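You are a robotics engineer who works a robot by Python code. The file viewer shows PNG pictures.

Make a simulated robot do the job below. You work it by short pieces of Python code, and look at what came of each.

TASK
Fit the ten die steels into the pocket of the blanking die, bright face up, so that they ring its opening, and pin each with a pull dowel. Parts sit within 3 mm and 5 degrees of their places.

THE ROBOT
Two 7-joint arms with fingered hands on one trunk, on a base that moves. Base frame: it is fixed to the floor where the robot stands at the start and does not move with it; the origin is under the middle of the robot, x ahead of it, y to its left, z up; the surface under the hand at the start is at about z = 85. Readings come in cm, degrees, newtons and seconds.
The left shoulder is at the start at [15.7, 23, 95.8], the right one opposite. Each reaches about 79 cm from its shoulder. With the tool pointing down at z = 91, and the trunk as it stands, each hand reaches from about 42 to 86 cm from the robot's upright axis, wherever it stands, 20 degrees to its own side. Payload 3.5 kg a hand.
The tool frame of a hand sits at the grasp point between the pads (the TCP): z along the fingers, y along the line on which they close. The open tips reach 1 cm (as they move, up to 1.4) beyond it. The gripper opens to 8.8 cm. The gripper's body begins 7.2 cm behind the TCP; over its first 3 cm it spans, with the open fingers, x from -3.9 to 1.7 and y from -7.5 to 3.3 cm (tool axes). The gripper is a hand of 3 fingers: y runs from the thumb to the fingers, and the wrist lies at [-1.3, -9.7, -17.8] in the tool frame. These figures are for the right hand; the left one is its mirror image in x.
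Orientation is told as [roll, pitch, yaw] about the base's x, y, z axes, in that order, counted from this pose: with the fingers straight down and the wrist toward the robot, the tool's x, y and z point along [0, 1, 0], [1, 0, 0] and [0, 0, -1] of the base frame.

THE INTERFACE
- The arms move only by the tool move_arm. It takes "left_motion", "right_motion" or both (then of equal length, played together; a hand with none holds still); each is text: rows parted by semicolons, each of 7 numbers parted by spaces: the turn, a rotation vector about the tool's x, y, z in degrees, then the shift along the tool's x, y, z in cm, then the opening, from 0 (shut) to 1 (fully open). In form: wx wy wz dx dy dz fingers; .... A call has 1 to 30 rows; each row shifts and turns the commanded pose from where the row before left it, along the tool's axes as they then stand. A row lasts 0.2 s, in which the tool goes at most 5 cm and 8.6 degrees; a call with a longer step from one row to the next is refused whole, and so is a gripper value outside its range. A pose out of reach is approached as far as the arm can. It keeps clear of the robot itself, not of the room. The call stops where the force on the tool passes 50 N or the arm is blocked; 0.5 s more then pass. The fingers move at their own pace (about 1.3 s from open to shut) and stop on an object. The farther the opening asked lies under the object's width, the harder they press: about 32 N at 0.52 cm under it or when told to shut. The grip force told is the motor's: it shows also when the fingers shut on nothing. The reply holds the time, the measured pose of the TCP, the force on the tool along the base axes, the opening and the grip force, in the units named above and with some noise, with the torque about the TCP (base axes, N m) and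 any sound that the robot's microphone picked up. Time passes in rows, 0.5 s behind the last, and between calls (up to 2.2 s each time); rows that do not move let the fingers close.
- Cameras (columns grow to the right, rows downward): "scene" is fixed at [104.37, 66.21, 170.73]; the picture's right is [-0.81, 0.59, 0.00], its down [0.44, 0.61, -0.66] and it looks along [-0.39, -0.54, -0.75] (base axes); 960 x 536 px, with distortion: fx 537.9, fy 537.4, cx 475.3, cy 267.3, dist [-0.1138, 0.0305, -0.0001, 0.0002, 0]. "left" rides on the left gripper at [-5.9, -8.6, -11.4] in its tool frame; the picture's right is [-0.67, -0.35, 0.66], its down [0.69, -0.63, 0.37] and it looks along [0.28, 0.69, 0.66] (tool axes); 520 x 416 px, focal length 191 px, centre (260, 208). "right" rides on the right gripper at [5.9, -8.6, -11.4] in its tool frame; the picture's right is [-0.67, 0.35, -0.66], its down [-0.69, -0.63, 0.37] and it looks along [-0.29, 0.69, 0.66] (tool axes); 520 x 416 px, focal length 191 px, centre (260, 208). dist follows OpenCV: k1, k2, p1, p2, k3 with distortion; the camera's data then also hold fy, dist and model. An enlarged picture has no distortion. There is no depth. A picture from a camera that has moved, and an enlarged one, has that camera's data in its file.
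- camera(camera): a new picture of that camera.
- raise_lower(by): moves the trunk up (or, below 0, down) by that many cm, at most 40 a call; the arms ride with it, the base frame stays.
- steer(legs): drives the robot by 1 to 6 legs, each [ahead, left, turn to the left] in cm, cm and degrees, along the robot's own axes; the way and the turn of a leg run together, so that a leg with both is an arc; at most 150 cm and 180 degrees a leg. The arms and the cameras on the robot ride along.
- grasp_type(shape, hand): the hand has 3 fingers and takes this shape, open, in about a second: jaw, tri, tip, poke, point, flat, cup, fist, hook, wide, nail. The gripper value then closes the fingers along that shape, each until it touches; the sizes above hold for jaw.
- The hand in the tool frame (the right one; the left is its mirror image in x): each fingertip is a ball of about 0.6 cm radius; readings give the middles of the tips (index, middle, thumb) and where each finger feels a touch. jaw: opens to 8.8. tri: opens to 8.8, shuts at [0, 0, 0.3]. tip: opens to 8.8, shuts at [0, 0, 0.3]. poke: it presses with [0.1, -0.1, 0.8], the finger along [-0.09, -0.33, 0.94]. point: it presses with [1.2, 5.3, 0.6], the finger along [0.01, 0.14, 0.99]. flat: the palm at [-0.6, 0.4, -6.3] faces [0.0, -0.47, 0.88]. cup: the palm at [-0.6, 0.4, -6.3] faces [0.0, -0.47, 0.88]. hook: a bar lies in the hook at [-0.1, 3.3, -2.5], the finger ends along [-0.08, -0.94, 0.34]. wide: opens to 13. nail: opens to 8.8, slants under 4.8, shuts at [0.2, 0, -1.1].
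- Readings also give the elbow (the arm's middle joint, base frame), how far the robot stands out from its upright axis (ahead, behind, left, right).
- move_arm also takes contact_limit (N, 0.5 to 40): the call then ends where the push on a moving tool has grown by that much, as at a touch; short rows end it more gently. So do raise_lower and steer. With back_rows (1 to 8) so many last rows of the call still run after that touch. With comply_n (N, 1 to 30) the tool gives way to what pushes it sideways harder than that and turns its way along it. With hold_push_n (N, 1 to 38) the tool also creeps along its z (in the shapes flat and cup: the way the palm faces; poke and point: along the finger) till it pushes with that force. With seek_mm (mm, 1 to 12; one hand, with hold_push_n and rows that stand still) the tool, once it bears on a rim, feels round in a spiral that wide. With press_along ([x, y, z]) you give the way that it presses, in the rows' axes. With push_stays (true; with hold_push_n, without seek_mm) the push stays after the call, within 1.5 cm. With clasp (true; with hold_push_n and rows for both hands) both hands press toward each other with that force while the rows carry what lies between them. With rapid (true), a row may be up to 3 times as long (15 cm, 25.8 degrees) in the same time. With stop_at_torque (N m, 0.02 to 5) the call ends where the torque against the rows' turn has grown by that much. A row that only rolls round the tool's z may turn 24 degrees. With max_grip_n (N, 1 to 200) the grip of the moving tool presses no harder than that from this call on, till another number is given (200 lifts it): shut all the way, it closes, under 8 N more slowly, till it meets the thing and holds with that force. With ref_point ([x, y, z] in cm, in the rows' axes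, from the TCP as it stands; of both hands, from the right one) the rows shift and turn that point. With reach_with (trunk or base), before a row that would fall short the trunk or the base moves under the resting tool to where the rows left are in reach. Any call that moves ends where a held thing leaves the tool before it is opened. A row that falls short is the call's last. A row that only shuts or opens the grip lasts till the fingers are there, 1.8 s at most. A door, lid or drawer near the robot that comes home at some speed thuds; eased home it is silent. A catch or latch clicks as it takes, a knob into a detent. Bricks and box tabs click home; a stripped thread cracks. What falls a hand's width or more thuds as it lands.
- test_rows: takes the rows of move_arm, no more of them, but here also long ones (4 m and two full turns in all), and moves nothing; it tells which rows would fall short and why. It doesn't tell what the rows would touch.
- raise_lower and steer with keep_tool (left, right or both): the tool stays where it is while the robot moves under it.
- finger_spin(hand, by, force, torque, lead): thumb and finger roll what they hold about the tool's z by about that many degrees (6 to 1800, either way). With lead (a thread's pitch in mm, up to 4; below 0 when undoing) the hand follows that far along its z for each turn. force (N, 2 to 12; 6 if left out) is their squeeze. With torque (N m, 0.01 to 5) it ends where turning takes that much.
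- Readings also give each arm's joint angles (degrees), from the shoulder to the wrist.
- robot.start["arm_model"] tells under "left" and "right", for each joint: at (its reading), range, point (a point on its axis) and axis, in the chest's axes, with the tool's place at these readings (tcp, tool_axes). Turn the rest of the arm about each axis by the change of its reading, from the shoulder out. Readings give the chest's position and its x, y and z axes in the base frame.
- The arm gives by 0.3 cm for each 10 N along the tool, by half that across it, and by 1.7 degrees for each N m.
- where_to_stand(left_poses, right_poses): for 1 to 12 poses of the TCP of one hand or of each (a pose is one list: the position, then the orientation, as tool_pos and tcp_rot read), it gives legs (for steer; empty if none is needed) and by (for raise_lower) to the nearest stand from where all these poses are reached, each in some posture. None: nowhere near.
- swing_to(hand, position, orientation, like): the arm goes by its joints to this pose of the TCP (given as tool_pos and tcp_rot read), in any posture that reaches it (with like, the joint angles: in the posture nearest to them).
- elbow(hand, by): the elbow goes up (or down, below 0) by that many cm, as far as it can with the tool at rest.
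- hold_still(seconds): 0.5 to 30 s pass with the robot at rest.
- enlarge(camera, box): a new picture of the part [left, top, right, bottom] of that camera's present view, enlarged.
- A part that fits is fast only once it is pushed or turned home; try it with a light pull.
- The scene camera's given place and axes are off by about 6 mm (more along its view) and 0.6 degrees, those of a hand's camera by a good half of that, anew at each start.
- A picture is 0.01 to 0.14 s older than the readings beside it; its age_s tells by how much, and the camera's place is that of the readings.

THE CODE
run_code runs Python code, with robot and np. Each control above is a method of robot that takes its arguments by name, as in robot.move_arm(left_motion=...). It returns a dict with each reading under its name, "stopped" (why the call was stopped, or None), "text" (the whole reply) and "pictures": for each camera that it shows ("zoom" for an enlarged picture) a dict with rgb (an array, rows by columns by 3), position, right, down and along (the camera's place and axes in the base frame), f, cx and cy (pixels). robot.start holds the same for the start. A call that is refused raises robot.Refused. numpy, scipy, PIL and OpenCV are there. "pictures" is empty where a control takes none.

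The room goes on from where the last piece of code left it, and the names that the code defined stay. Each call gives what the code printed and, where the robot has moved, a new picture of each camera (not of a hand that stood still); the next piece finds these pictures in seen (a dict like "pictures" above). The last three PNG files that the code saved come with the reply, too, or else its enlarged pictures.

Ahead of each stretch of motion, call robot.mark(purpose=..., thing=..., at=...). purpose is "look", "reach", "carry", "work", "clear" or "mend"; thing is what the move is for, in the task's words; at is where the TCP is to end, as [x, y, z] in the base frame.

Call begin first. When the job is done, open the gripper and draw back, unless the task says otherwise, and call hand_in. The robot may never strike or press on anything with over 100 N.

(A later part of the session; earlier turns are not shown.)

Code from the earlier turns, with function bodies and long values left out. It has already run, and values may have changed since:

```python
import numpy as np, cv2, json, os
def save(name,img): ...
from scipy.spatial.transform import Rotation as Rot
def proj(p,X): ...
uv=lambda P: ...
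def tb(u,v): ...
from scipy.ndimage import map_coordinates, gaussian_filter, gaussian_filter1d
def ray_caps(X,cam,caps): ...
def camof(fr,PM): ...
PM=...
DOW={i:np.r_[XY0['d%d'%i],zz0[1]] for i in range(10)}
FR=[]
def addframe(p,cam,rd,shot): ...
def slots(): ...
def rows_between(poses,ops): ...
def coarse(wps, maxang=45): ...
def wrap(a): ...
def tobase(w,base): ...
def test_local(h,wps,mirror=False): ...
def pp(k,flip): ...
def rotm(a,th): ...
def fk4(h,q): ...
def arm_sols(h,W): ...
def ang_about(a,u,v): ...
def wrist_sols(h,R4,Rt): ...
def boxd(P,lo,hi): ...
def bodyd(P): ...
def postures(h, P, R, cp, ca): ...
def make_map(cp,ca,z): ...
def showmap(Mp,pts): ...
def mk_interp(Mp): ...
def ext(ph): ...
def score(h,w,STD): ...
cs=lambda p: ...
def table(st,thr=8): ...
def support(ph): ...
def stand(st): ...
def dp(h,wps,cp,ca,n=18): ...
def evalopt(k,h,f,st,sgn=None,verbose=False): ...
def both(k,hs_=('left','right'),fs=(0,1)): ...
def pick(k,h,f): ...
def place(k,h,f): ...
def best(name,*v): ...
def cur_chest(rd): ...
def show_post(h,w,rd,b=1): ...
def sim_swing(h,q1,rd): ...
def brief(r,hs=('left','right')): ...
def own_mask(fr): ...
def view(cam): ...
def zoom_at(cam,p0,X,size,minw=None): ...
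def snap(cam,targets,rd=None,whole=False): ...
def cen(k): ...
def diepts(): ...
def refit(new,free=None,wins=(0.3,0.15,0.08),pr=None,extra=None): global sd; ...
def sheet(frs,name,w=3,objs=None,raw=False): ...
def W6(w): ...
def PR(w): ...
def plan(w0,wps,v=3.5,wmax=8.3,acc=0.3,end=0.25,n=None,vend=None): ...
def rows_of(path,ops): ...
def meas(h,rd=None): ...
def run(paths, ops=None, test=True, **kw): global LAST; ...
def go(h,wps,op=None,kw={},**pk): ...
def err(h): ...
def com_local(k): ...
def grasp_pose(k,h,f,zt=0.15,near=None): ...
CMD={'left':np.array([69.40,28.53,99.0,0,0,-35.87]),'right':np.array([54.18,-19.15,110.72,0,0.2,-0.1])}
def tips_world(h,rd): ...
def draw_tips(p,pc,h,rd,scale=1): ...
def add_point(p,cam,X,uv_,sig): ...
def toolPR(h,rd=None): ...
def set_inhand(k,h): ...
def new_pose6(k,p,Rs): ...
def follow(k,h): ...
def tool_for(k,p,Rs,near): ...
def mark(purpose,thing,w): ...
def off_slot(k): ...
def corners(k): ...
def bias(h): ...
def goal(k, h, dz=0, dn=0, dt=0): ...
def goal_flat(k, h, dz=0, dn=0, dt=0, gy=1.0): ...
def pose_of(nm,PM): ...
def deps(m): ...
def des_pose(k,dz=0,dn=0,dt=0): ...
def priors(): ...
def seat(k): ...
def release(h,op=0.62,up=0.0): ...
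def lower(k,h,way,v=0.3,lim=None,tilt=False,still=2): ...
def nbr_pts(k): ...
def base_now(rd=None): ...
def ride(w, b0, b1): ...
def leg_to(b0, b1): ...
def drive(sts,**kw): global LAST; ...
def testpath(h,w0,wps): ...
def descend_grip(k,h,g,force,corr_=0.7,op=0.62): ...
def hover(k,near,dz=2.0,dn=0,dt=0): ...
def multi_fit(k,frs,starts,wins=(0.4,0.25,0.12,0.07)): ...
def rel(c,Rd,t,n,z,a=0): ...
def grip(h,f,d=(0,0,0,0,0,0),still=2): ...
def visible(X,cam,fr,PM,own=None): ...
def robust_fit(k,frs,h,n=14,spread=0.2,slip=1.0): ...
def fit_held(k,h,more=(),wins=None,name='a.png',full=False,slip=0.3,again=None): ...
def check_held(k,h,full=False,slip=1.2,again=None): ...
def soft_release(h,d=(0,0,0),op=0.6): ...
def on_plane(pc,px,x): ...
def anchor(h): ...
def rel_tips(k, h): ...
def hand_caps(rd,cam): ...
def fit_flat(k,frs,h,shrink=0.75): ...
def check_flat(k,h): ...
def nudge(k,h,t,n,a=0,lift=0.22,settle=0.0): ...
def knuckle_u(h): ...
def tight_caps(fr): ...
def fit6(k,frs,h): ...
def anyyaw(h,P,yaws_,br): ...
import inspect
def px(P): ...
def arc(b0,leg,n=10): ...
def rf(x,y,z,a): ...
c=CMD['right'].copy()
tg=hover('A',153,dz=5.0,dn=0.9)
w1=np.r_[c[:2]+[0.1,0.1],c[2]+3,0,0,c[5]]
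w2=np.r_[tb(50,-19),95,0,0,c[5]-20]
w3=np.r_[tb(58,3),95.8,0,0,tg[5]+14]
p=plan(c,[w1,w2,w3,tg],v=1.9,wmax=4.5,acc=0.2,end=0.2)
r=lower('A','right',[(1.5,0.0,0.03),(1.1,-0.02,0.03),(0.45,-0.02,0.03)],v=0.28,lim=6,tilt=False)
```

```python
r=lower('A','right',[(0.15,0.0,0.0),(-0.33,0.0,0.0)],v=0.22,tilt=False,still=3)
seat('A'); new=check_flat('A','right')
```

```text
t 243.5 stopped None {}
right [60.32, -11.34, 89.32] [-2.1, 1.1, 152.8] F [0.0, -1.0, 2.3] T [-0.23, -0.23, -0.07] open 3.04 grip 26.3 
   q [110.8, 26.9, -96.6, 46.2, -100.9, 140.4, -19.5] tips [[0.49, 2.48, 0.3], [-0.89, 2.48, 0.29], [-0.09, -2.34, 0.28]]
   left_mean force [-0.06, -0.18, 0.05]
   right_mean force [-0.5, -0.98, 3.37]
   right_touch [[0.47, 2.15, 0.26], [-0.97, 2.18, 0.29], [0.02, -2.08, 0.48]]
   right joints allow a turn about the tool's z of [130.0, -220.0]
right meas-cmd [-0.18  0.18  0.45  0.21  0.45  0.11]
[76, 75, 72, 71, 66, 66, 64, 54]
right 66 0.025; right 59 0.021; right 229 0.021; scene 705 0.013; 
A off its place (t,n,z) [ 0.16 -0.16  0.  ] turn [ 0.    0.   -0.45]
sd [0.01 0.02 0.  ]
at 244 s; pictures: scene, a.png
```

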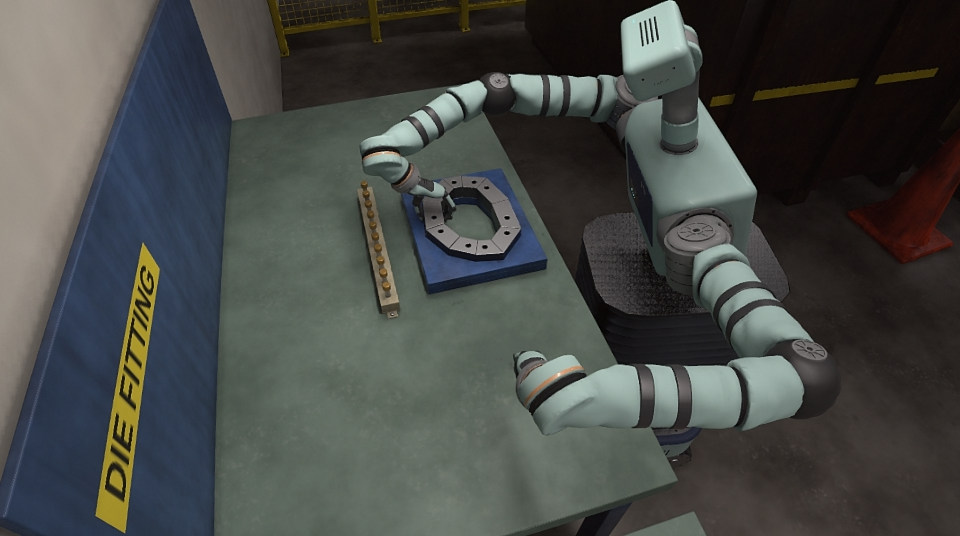

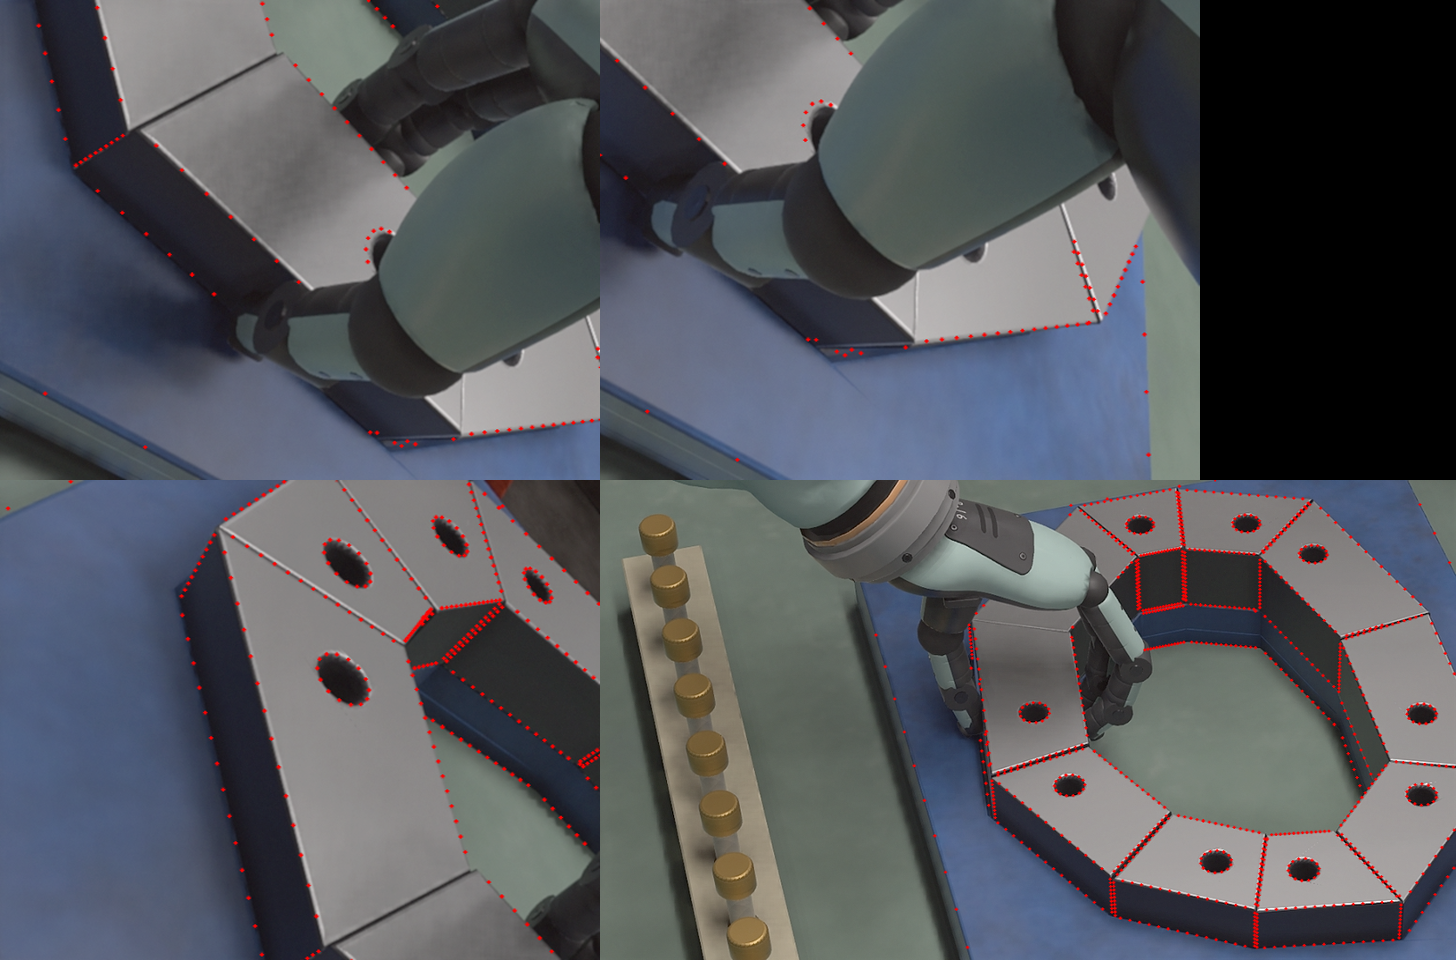

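```python
fit6('A',new,'right')
```

```text
[np.int64(90), np.int64(89), np.int64(89), np.int64(88), np.int64(88), np.int64(88), np.int64(87), np.int64(86), np.int64(74)]
right 87 0.017; right 62 0.019; right 248 0.019; scene 709 0.013; 
A off its place (t,n,z) [ 0.08 -0.14  0.08] turn [ 0.57  0.02 -0.03]
bottom corners off (t,n,z)
 [[ 0.08 -0.1   0.11]
 [ 0.08 -0.11  0.1 ]
 [ 0.08 -0.11  0.06]
 [ 0.08 -0.1   0.07]]
sd [0.01 0.01 0.01] [0.34 0.2  0.19]
at 244 s; pictures: a.png
```

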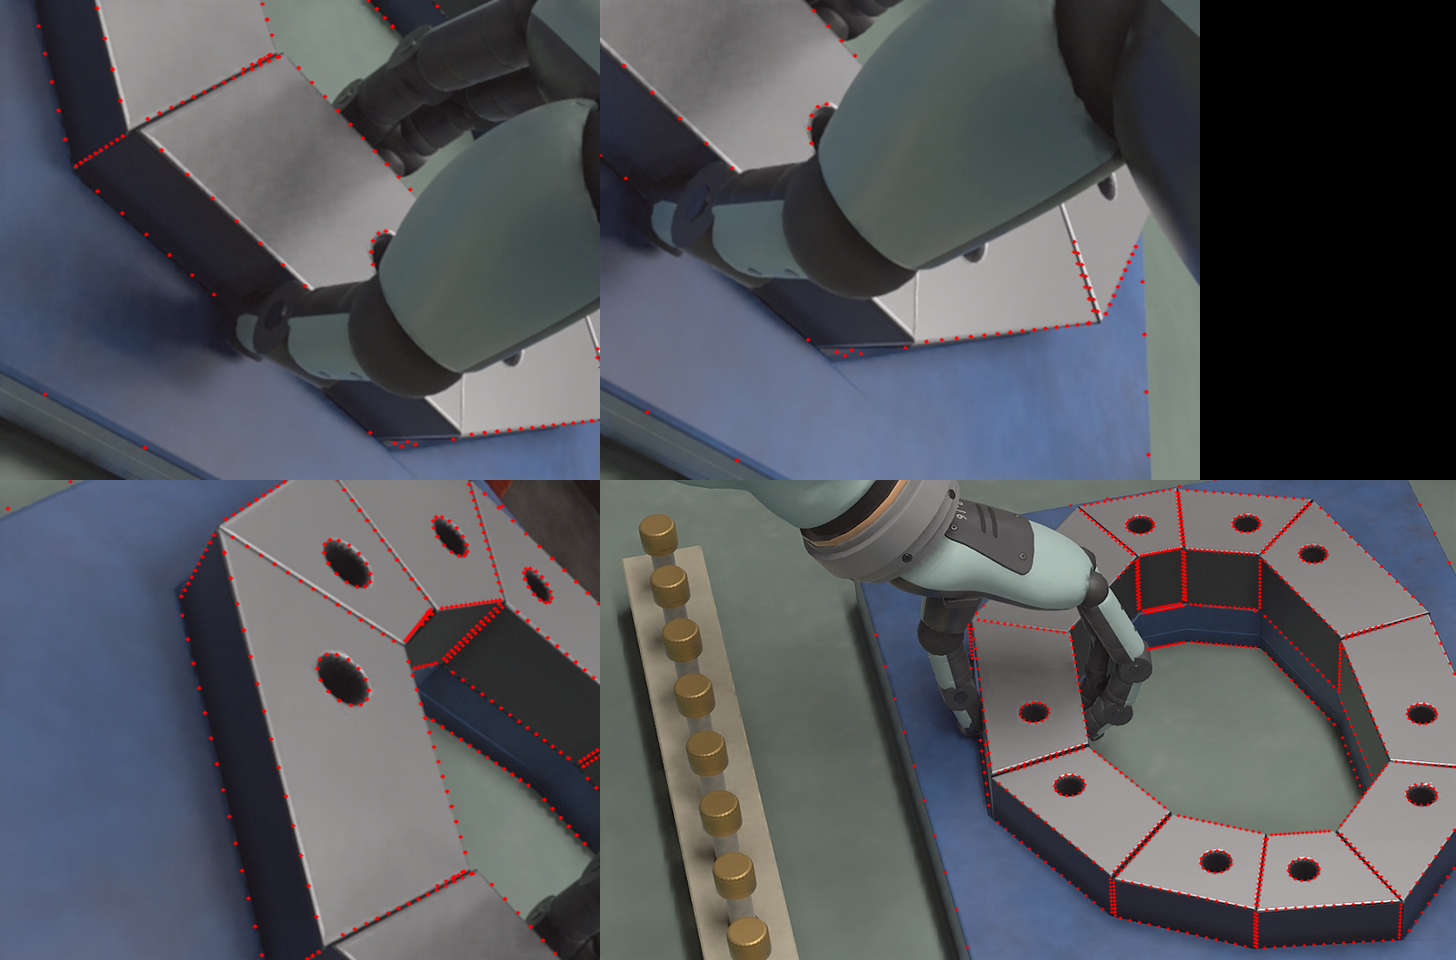

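```python
pd_,Rd=des_pose('A'); c=CMD['right'].copy()
p=np.array([c,rel(c,Rd,-0.02,0.03,0.3),rel(c,Rd,-0.06,0.08,0.55),rel(c,Rd,-0.07,0.10,0.5),rel(c,Rd,-0.07,0.10,0.35)]+[rel(c,Rd,-0.07,0.10,0.35)]*2)
r=run({'right':p},test=False); brief(r,['right']); set_inhand('A','right')
new=check_held('A','right',slip=0.1)
```

```text
t 244.8 stopped None {}
right [60.37, -11.39, 89.29] [-2.2, 0.7, 152.8] F [-0.1, 0.0, -3.0] T [-0.07, -0.09, 0.03] open 3.05 grip 25.8 
   q [111.0, 26.5, -97.2, 45.4, -100.8, 141.2, -20.7] tips [[0.49, 2.48, 0.3], [-0.89, 2.48, 0.29], [-0.09, -2.34, 0.28]]
   left_mean force [-0.07, 0.02, 0.24]
   right_mean force [0.2, -0.33, -3.66]
   right_touch [[0.49, 2.19, 0.36], [-0.87, 2.24, 0.27], [0.03, -2.04, 0.44]]
   right joints allow a turn about the tool's z of [130.0, -220.0]
[np.int64(86), np.int64(86), np.int64(79), np.int64(79), np.int64(78), np.int64(78), np.int64(77), np.int64(77), np.int64(77), np.int64(77), np.int64(76), np.int64(76), np.int64(75), np.int64(72), np.int64(33)]
[np.int64(91), np.int64(91), np.int64(85), np.int64(83), np.int64(82), np.int64(76), np.int64(74)]
right 109 0.013; right 59 0.018; right 261 0.018; scene 686 0.012; 
pA60 [ 60.38 -11.11  90.47] [   0.95   -0.16 -115.91] sd [0.01 0.01 0.01] [0.34 0.21 0.21] shot [ 0.03 -0.04 -0.04] [-0.22  0.01 -0.02]
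 in hand [-0.3   0.1  -1.17] moved [-0.04 -0.17 -0.11] [ 0.33  0.16 -1.18]
A off its place (t,n,z) [0.04 0.03 0.19] turn [ 0.95 -0.15  1.13]
bottom corners off (t,n,z)
 [[ 0.01 -0.01  0.22]
 [ 0.01  0.18  0.24]
 [ 0.09  0.15  0.17]
 [ 0.09  0.02  0.15]]
at 245 s; pictures: scene, a.png
```

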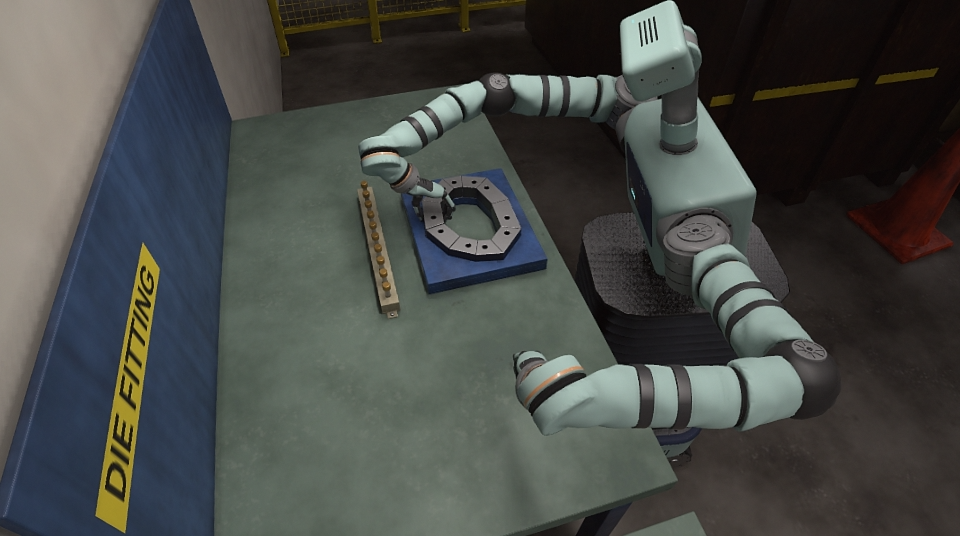

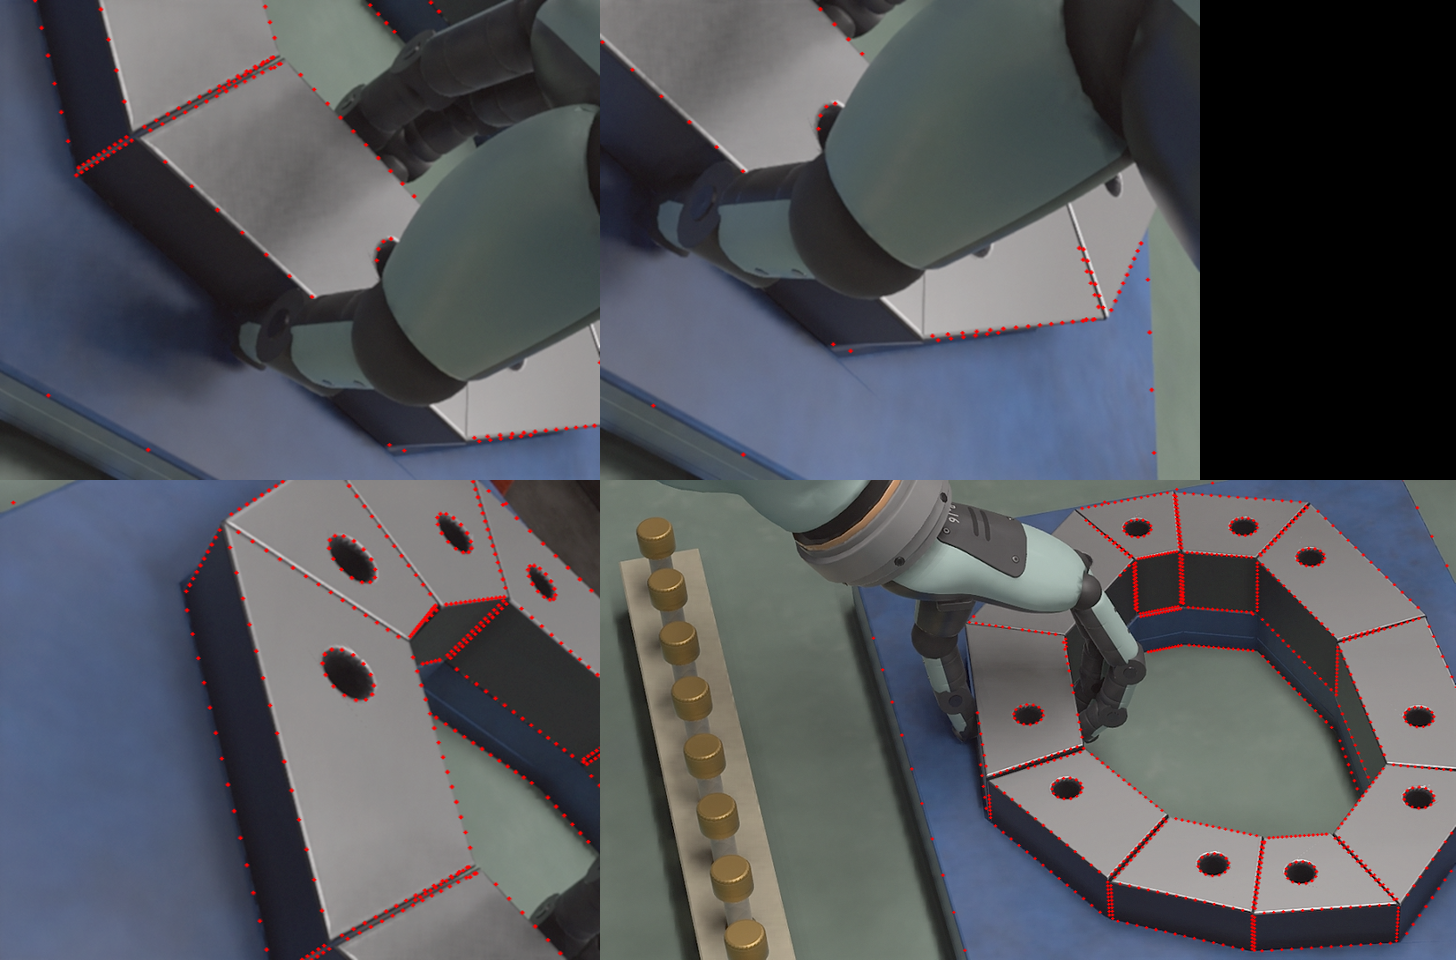

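```python
r=soft_release('right',(0,0,0),0.6); brief(r,['right'])
seat('A'); new=check_flat('A','right')
```

```text
t 247.1 stopped None {}
right [60.36, -11.35, 89.31] [-2.2, 0.7, 152.9] F [0.0, -0.9, 1.6] T [-0.04, -0.05, 0.04] open 5.65 grip 0.0 
   q [110.9, 26.2, -97.5, 44.8, -100.9, 141.4, -21.2] tips [[0.49, 3.34, 0.39], [-1.0, 3.2, 0.4], [0.0, -3.64, 0.24]]
   left_mean force [0.16, -0.13, -0.02]
   right_mean force [-0.41, 0.65, 0.48]
   right_touch [None, None, [0.28, -4.23, 0.87]]
   right joints allow a turn about the tool's z of [130.0, -220.0]
[109, 108, 103, 103, 102, 90, 89, 87]
right 105 0.014; right 63 0.014; right 260 0.019; scene 723 0.014; 
A off its place (t,n,z) [-0.   -0.04  0.  ] turn [0.   0.   0.13]
sd [0.01 0.01 0.  ]
at 247 s; pictures: scene, right, a.png
```

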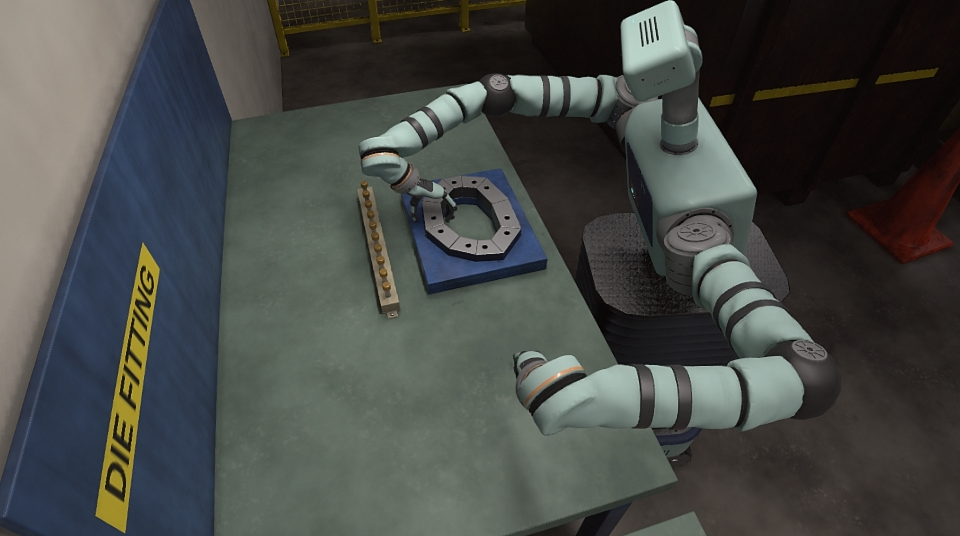

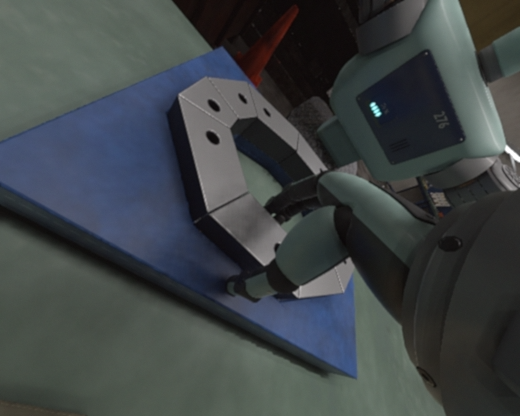

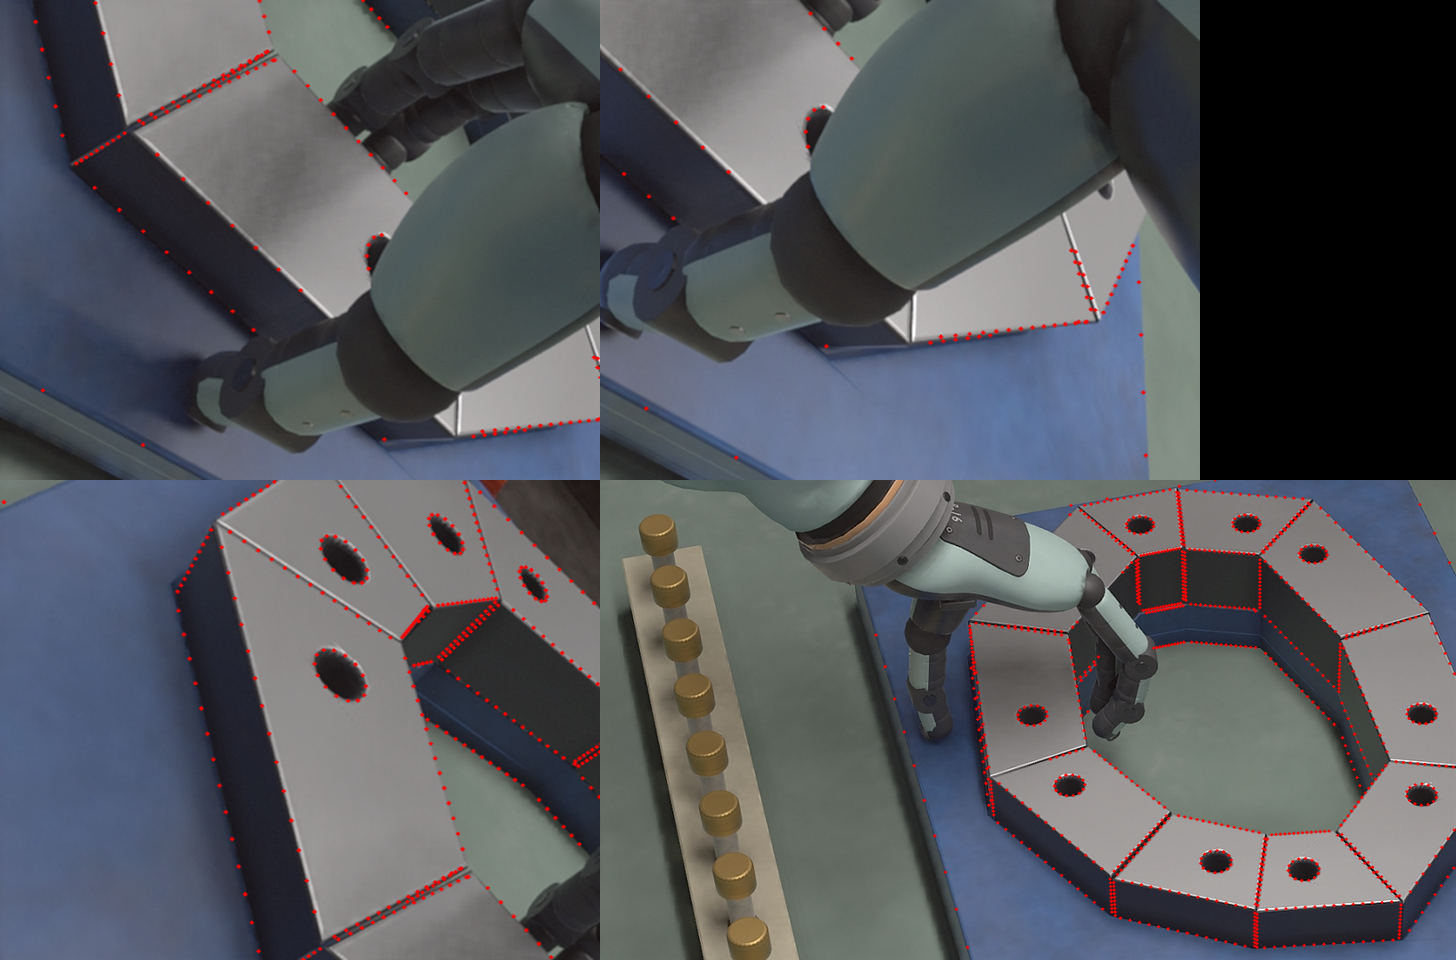

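```python
p0=view('scene')
zs=[zoom_at('scene',p0,DOW[i]-[0,0,1.5],5) for i in (1,5,8)]
save('a.png',np.vstack([z['rgb'][:,250:710] for z in zs[:1]]+[]))
save('a.png',np.hstack([cv2.resize(z['rgb'][:,300:660],None,fx=1.6,fy=1.6,interpolation=cv2.INTER_CUBIC) for z in zs]))
# earlier hand-camera frames that show the rack
cand=[]
for j,fr in enumerate(FR):
    if fr['cam']=='scene': continue
    pc=camof(fr,PM); X=np.array(list(DOW.values())); z=(X-pc['position'])@pc['along']
    if (z<3).all(): continue
    u=proj(pc,X); ok=(z>3)&(u[:,0]>10)&(u[:,0]<510)&(u[:,1]>10)&(u[:,1]<406)
    if ok.any(): cand.append((round(float((pc['f']/z[ok]).max()),1),j,fr['cam'],np.nonzero(ok)[0].tolist()))
print(sorted(cand)[::-1][:15])
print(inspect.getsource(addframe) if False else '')
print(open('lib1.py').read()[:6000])
```

```text
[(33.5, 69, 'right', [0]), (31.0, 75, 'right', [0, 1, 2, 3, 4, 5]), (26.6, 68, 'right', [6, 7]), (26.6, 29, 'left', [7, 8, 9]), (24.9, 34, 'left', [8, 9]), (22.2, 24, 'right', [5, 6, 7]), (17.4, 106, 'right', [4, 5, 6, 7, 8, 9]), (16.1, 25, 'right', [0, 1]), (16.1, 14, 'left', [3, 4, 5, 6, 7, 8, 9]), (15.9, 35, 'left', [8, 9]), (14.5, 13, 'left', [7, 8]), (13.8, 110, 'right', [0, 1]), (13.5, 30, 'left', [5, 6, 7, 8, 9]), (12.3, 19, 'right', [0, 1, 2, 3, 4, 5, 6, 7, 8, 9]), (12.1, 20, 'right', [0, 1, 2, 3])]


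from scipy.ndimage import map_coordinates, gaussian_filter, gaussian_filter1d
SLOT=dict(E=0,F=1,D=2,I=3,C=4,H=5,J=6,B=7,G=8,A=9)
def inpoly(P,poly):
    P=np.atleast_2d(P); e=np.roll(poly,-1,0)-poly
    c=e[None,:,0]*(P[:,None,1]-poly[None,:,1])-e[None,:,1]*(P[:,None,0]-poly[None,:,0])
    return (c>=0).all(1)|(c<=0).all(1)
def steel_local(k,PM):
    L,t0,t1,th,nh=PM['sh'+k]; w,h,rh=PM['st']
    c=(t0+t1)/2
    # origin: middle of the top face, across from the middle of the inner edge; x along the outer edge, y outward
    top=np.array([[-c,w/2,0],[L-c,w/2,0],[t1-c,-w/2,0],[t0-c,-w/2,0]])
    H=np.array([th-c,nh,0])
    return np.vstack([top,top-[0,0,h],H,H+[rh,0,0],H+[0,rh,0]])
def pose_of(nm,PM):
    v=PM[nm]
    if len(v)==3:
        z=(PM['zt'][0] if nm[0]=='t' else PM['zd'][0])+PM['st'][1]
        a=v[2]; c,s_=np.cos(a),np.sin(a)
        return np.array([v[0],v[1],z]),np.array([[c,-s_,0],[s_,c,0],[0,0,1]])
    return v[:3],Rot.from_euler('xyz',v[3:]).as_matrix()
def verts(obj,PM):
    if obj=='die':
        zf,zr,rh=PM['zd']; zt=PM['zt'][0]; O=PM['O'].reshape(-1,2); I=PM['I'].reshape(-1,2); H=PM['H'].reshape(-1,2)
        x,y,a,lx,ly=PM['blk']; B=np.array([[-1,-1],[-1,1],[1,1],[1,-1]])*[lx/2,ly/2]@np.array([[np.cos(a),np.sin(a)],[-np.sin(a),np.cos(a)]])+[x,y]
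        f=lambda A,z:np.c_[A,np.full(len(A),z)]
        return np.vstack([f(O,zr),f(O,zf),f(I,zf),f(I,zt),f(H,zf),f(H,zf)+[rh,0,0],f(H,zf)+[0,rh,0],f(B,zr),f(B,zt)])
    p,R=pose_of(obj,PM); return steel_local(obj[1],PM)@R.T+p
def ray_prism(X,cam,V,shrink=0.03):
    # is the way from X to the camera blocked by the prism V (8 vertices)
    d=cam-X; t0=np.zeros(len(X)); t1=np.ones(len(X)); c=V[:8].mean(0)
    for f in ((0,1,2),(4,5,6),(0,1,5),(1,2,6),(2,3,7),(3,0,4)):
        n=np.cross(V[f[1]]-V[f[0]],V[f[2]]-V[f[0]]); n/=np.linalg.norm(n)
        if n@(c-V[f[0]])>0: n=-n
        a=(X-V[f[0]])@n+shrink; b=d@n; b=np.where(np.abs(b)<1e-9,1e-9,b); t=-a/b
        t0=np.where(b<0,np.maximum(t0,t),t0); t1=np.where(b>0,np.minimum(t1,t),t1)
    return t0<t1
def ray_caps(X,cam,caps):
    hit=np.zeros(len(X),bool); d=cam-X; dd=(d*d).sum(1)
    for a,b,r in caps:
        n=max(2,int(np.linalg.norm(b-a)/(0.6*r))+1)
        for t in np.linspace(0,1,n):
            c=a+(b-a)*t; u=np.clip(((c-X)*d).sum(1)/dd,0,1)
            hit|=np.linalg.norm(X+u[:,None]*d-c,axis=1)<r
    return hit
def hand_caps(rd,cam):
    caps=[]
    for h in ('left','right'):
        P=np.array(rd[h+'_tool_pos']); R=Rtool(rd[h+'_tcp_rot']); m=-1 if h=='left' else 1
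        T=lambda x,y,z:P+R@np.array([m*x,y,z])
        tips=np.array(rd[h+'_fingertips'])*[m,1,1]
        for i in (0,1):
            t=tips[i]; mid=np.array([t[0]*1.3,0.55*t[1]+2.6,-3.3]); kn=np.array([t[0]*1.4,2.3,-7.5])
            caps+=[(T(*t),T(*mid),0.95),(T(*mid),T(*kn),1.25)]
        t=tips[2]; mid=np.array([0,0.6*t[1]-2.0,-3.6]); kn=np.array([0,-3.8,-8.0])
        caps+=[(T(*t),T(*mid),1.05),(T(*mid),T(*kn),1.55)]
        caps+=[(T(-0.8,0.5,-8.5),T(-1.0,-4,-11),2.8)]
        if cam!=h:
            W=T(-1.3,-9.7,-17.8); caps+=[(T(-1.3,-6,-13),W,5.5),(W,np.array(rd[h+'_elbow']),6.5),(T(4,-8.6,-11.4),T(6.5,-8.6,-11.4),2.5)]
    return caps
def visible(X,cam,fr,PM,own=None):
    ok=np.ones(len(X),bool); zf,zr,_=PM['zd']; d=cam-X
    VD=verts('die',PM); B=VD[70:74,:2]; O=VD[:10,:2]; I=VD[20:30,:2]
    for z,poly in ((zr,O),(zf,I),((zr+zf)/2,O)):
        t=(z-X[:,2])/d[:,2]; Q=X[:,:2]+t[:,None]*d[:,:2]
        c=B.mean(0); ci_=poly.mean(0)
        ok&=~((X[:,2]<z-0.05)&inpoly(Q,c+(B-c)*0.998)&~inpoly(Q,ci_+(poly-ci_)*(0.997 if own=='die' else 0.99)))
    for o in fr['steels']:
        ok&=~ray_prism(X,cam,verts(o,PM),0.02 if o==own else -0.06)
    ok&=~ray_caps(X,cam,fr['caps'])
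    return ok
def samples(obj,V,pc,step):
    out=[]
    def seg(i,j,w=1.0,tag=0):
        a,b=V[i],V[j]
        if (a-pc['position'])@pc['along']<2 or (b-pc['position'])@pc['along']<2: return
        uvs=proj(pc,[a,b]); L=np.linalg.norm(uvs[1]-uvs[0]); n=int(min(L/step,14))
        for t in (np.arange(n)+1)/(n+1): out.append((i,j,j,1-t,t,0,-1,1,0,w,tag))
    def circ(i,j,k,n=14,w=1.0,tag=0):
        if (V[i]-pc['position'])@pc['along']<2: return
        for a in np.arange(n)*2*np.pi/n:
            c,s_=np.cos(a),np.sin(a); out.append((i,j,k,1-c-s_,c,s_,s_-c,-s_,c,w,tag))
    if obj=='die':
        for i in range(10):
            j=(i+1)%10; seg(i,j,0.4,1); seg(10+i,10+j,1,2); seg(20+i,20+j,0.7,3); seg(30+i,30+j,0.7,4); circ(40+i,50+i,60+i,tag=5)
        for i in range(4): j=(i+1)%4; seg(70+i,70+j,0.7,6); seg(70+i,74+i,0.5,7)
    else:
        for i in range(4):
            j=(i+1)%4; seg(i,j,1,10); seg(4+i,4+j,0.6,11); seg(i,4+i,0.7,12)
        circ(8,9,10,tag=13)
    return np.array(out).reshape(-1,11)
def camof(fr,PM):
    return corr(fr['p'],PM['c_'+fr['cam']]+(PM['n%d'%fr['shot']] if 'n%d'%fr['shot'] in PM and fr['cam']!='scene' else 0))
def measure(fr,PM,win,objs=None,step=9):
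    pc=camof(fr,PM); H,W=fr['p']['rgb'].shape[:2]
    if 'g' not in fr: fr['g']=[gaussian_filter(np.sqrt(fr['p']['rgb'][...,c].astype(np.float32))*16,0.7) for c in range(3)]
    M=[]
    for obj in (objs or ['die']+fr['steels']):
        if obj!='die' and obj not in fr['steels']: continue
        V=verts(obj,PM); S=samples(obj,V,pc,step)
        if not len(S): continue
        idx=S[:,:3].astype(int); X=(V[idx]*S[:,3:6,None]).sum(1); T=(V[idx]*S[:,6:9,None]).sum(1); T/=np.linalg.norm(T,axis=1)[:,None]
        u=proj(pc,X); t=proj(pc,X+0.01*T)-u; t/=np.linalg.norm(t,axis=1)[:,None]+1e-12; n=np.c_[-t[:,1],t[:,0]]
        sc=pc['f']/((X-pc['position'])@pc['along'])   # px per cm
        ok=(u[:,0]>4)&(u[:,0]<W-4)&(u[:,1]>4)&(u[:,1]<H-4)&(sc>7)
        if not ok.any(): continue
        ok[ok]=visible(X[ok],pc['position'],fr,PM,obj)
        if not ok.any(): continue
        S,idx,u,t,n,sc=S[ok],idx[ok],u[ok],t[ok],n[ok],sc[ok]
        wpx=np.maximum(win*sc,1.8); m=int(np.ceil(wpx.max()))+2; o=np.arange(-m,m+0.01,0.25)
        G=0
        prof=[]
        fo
at 247 s; pictures: a.png
```

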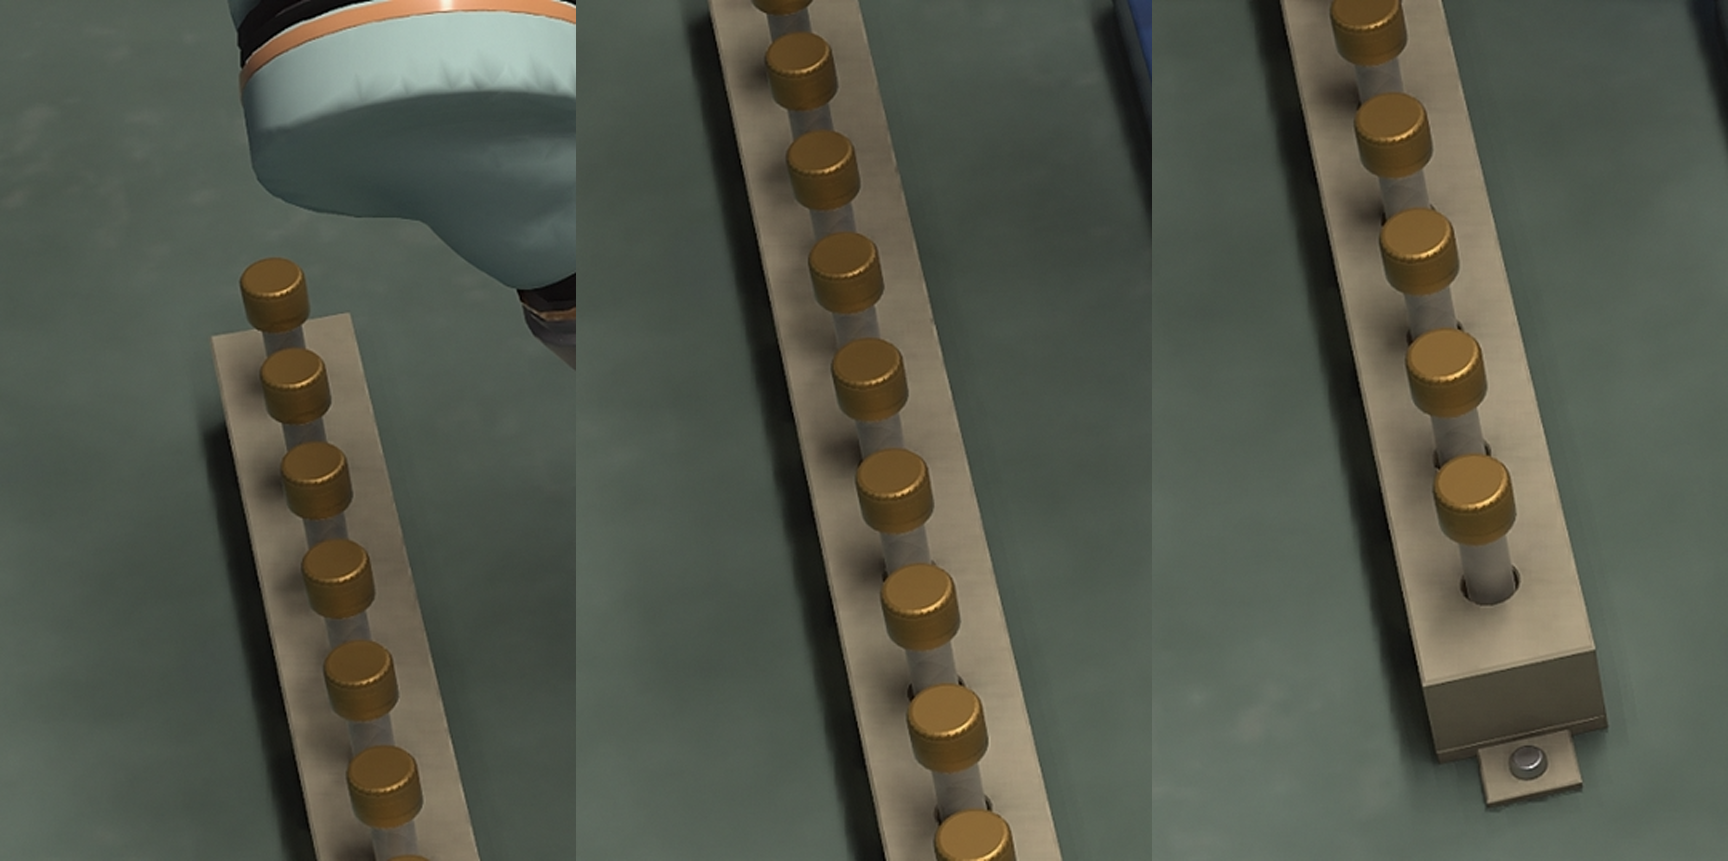

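```python
src='''
from scipy.optimize import least_squares
DS=globals().get('DS',dict(rh=0.78,hh=1.2,rs=0.5,L=4.7,ch=0.1))
def dR(v): return Rot.from_rotvec([v[3],v[4],0]).as_matrix()
def dsamp(v,C,zcut=None,tip=False):
    # rows: kind, angle, share; kinds: 0 top far arc, 1 head side, 2 head bottom arc, 3 shaft side, 4 tip arc
    c=dR(v).T@(C-v[:3]); ph=np.arctan2(c[1],c[0]); d=np.hypot(c[0],c[1]); o=[]
    ah=np.arccos(min(0.99,DS['rh']/d)); as_=np.arccos(min(0.99,DS['rs']/d))
    for a in np.linspace(ah+0.45,2*np.pi-ah-0.45,9): o.append((0,ph+a,0))
    for s in (-1,1):
        for t in (0.3,0.5,0.7): o.append((1,ph+s*ah,t))
        for t in np.linspace(0.05,0.9,12): o.append((3,ph+s*as_,t))
    for a in np.linspace(-ah+0.35,ah-0.35,9): o.append((2,ph+a,0))
    if tip:
        for a in np.linspace(-0.9,0.9,7): o.append((4,ph+a,0))
    return np.array(o)
def dpts(v,S,D=None):
    D=D or DS; k,a,t=S.T
    r=np.select([k==0,k<3,k==3],[D['rh']-D['ch']*0.3,D['rh'],D['rs']],D.get('rt',D['rs']))
    z=np.select([k==0,k==1,k==2,k==3],[-D['ch']*0.3+0*t,-t*D['hh'],-D['hh']+0*t,-D['hh']-t*D['L']],-D['hh']-D['L'])
    X=np.c_[r*np.cos(a),r*np.sin(a),z]; T=np.where(((k==1)|(k==3))[:,None],[0,0,1.],np.c_[-np.sin(a),np.cos(a),0*a]); R=dR(v)
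    return X@R.T+v[:3],T@R.T
def edge_find(fr,u,n,wpx,thr=2.5):
    if 'g' not in fr: fr['g']=[gaussian_filter(np.sqrt(fr['p']['rgb'][...,c].astype(np.float32))*16,0.7) for c in range(3)]
    t=np.c_[n[:,1],-n[:,0]]; m=int(np.ceil(wpx.max()))+2; o=np.arange(-m,m+0.01,0.25); Gs=[]
    for c in range(3):
        pr=0
        for a in (-1.5,0,1.5):
            Q=u[:,None,:]+o[None,:,None]*n[:,None,:]+a*t[:,None,:]-0.5
            pr=pr+map_coordinates(fr['g'][c],[Q[...,1],Q[...,0]],order=1,mode='nearest')/3
        Gs.append(gaussian_filter1d(pr,2,axis=1,order=1)*4)
    G=np.sqrt(0.6*(Gs[0]**2+Gs[1]**2+Gs[2]**2)+2*(Gs[0]-Gs[2])**2+3*(Gs[0]-Gs[1])**2); Gw=G*np.exp(-0.5*(o[None]/wpx[:,None])**2)
    pk=np.zeros_like(G,bool); pk[:,1:-1]=(G[:,1:-1]>=G[:,2:])&(G[:,1:-1]>G[:,:-2]); pk&=np.abs(o[None])<=wpx[:,None]
    Gw=Gw*pk; b=Gw.argmax(1); r=np.arange(len(b)); good=Gw[r,b]>thr; b=np.clip(b,1,len(o)-2)
    y0,y1,y2=G[r,b-1],G[r,b],G[r,b+1]; off=o[b]+0.25*np.clip(0.5*(y0-y2)/(y0-2*y1+y2-1e-9),-1,1)
    return u+off[:,None]*n,good,Gw[r,b]
def cyl_block(X,C,v,r,z0,z1):
    R=dR(v); x=(X-v[:3])@R; c=(C-v[:3])@R; d=c-x
    ta=(z0-x[:,2])/d[:,2]; tb_=(z1-x[:,2])/d[:,2]; lo=np.maximum(np.minimum(ta,tb_),0); hi=np.maximum(ta,tb_)
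    t=np.clip(-(x[:,:2]*d[:,:2]).sum(1)/(d[:,:2]**2).sum(1),lo,np.maximum(hi,lo))
    return (hi>lo)&(np.linalg.norm(x[:,:2]+t[:,None]*d[:,:2],axis=1)<r)
def dvis(fr,v,S,others=(),zcut=None,caps=None):
    pc=camof(fr,PM); C=pc['position']; X,T=dpts(v,S); H,W=fr['p']['rgb'].shape[:2]
    dep=(X-C)@pc['along']; u=proj(pc,X); ok=(dep>2)&(u[:,0]>4)&(u[:,0]<W-4)&(u[:,1]>4)&(u[:,1]<H-4)
    sh=S[:,0]>=3
    ok&=~(sh&cyl_block(X,C,v,DS['rh']+0.08,-DS['hh']-0.08,0))
    for w in others: ok&=~cyl_block(X,C,w,DS['rh']+0.12,-DS['hh']-0.1,0.1)&~cyl_block(X,C,w,DS['rs']+0.05,-DS['hh']-2.5,-DS['hh'])
    if zcut is not None: ok&=X[:,2]>zcut
    if caps: ok&=~ray_caps(X,C,caps)
    if fr.get('dmask') is not None:
        p2=dict(pc); p2.update(f=191.3,cx=260,cy=208); uu=proj(p2,X); ok&=fr['dmask'][np.clip(uu[:,1],0,415).astype(int),np.clip(uu[:,0],0,519).astype(int)]==0
    return ok
def dmeas(fr,v,win,tip=False,**kw):
    pc=camof(fr,PM); S=dsamp(v,pc['position'],tip=tip); S=S[dvis(fr,v,S,**kw)]
    if len(S)<3: return None
    X,T=dpts(v,S); u=proj(pc,X); t=proj(pc,X+0.01*T)-u; t/=np.linalg.norm(t,axis=1)[:,None]; n=np.c_[-t[:,1],t[:,0]]; sc=pc['f']/((X-pc['position'])@pc['along'])
    e,good,g=edge_find(fr,u,n,np.maximum(win*sc,1.5))
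    return dict(pc=pc,S=S[good],n=n[good],u=e[good],sig=np.sqrt(0.35**2+(0.02*sc[good])**2),sc=sc[good],g=g[good],tot=len(S))
def dres(m,v,D=None): return ((proj(m['pc'],dpts(v,m['S'],D)[0])-m['u'])*m['n']).sum(1)/m['sig']
def ddraw(im,fr,v,tip=False,col=(255,0,0),**kw):
    pc=camof(fr,PM); S=dsamp(v,pc['position'],tip=tip); S=S[dvis(fr,v,S,**kw)]
    if len(S):
        for u in proj(pc,dpts(v,S)[0]): cv2.circle(im,tuple(((u-0.5)*16).astype(int).tolist()),16,col,-1,cv2.LINE_AA,4)
    return im
def gam(fr): return (255*(fr['p']['rgb']/255.)**0.75).astype(np.uint8)
'''
open('lib13.py','w').write(src); exec(src)
scs=snap('scene',[(DOW[i],7) for i in (1,4,8)])
DV={i:np.r_[DOW[i][:2],91.0,0,0] for i in range(10)}
old=[FR[j] for j in (69,75,68,29,34,24,106,110)]
ims=[]
for fr in scs+old:
    im=gam(fr)
    for i in DV: ddraw(im,fr,DV[i],zcut=87.4,others=[DV[j] for j in DV if j!=i])
    ims.append(cv2.resize(im,(int(im.shape[1]*416/im.shape[0]),416)))
save('a.png',np.hstack([i[:,170:570] for i in ims[:3]])); save('b.png',np.vstack([np.hstack(ims[3:7]),np.hstack(ims[7:11])]))
```

```text
at 247 s; pictures: a.png
```

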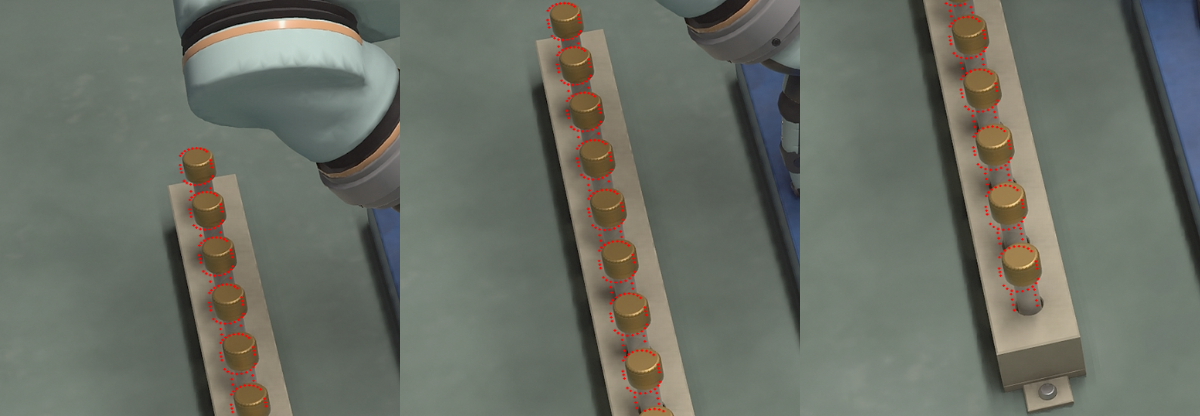

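```python
def hmask(fr):
    if fr['cam']=='scene': return None
    m=own_mask(fr); return cv2.dilate(np.ascontiguousarray(m),np.ones((7,7),np.uint8))
for fr in old: fr['dmask']=hmask(fr)
frs=scs+old; zt=91.0
for win in (0.3,0.2,0.1,0.07):
    MM=[(i,dmeas(fr,DV[i],win,zcut=87.5,others=[DV[j] for j in DV if j!=i],caps=[c for c in fr['caps'] if c[2] not in (1.15,0.7)])) for fr in frs for i in DV]; MM=[(i,m) for i,m in MM if m and len(m['S'])>3]
    def f(x):
        D=dict(DS,rh=x[21],hh=x[22],rs=x[23]); return np.concatenate([dres(m,np.r_[x[2*i:2*i+2],x[20],0,0],D) for i,m in MM])
    x0=np.r_[np.concatenate([DV[i][:2] for i in DV]),DV[0][2],DS['rh'],DS['hh'],DS['rs']]
    s=least_squares(f,x0,loss='cauchy',f_scale=1.5); x=s.x
    for i in DV: DV[i]=np.r_[x[2*i:2*i+2],x[20],0,0]
    DS.update(rh=x[21],hh=x[22],rs=x[23]); print(win,len(s.fun),np.median(np.abs(s.fun)),x[20:])
print(np.array([np.r_[DV[i][:2],uv(DV[i][:2])[0]] for i in DV]))
ims=[]
for fr in frs:
    im=gam(fr)
    for i in DV: ddraw(im,fr,DV[i],zcut=87.4,others=[DV[j] for j in DV if j!=i])
    ims.append(cv2.resize(im,(int(im.shape[1]*416/im.shape[0]),416)))
save('a.png',np.vstack([np.hstack([i[:,110:630] for i in ims[:3]]+[ims[10]]),np.hstack(ims[3:7])]))
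```

```text
0.3 999 0.46339915618847266 [90.98  0.77  1.11  0.49]
0.2 990 0.4232008761883733 [91.    0.78  1.15  0.49]
0.1 978 0.4168784695543968 [91.    0.78  1.15  0.49]
0.07 980 0.4115066706138397 [91.    0.78  1.15  0.49]
[[ 68.01 -29.12  73.87  -4.11]
 [ 69.23 -25.74  73.86  -0.51]
 [ 70.46 -22.35  73.86   3.1 ]
 [ 71.7  -18.95  73.86   6.71]
 [ 72.93 -15.59  73.86  10.3 ]
 [ 74.16 -12.21  73.86  13.89]
 [ 75.39  -8.83  73.86  17.49]
 [ 76.62  -5.44  73.86  21.09]
 [ 77.84  -2.06  73.85  24.69]
 [ 79.06   1.33  73.84  28.29]]
at 247 s; pictures: none, as the robot has not moved
```

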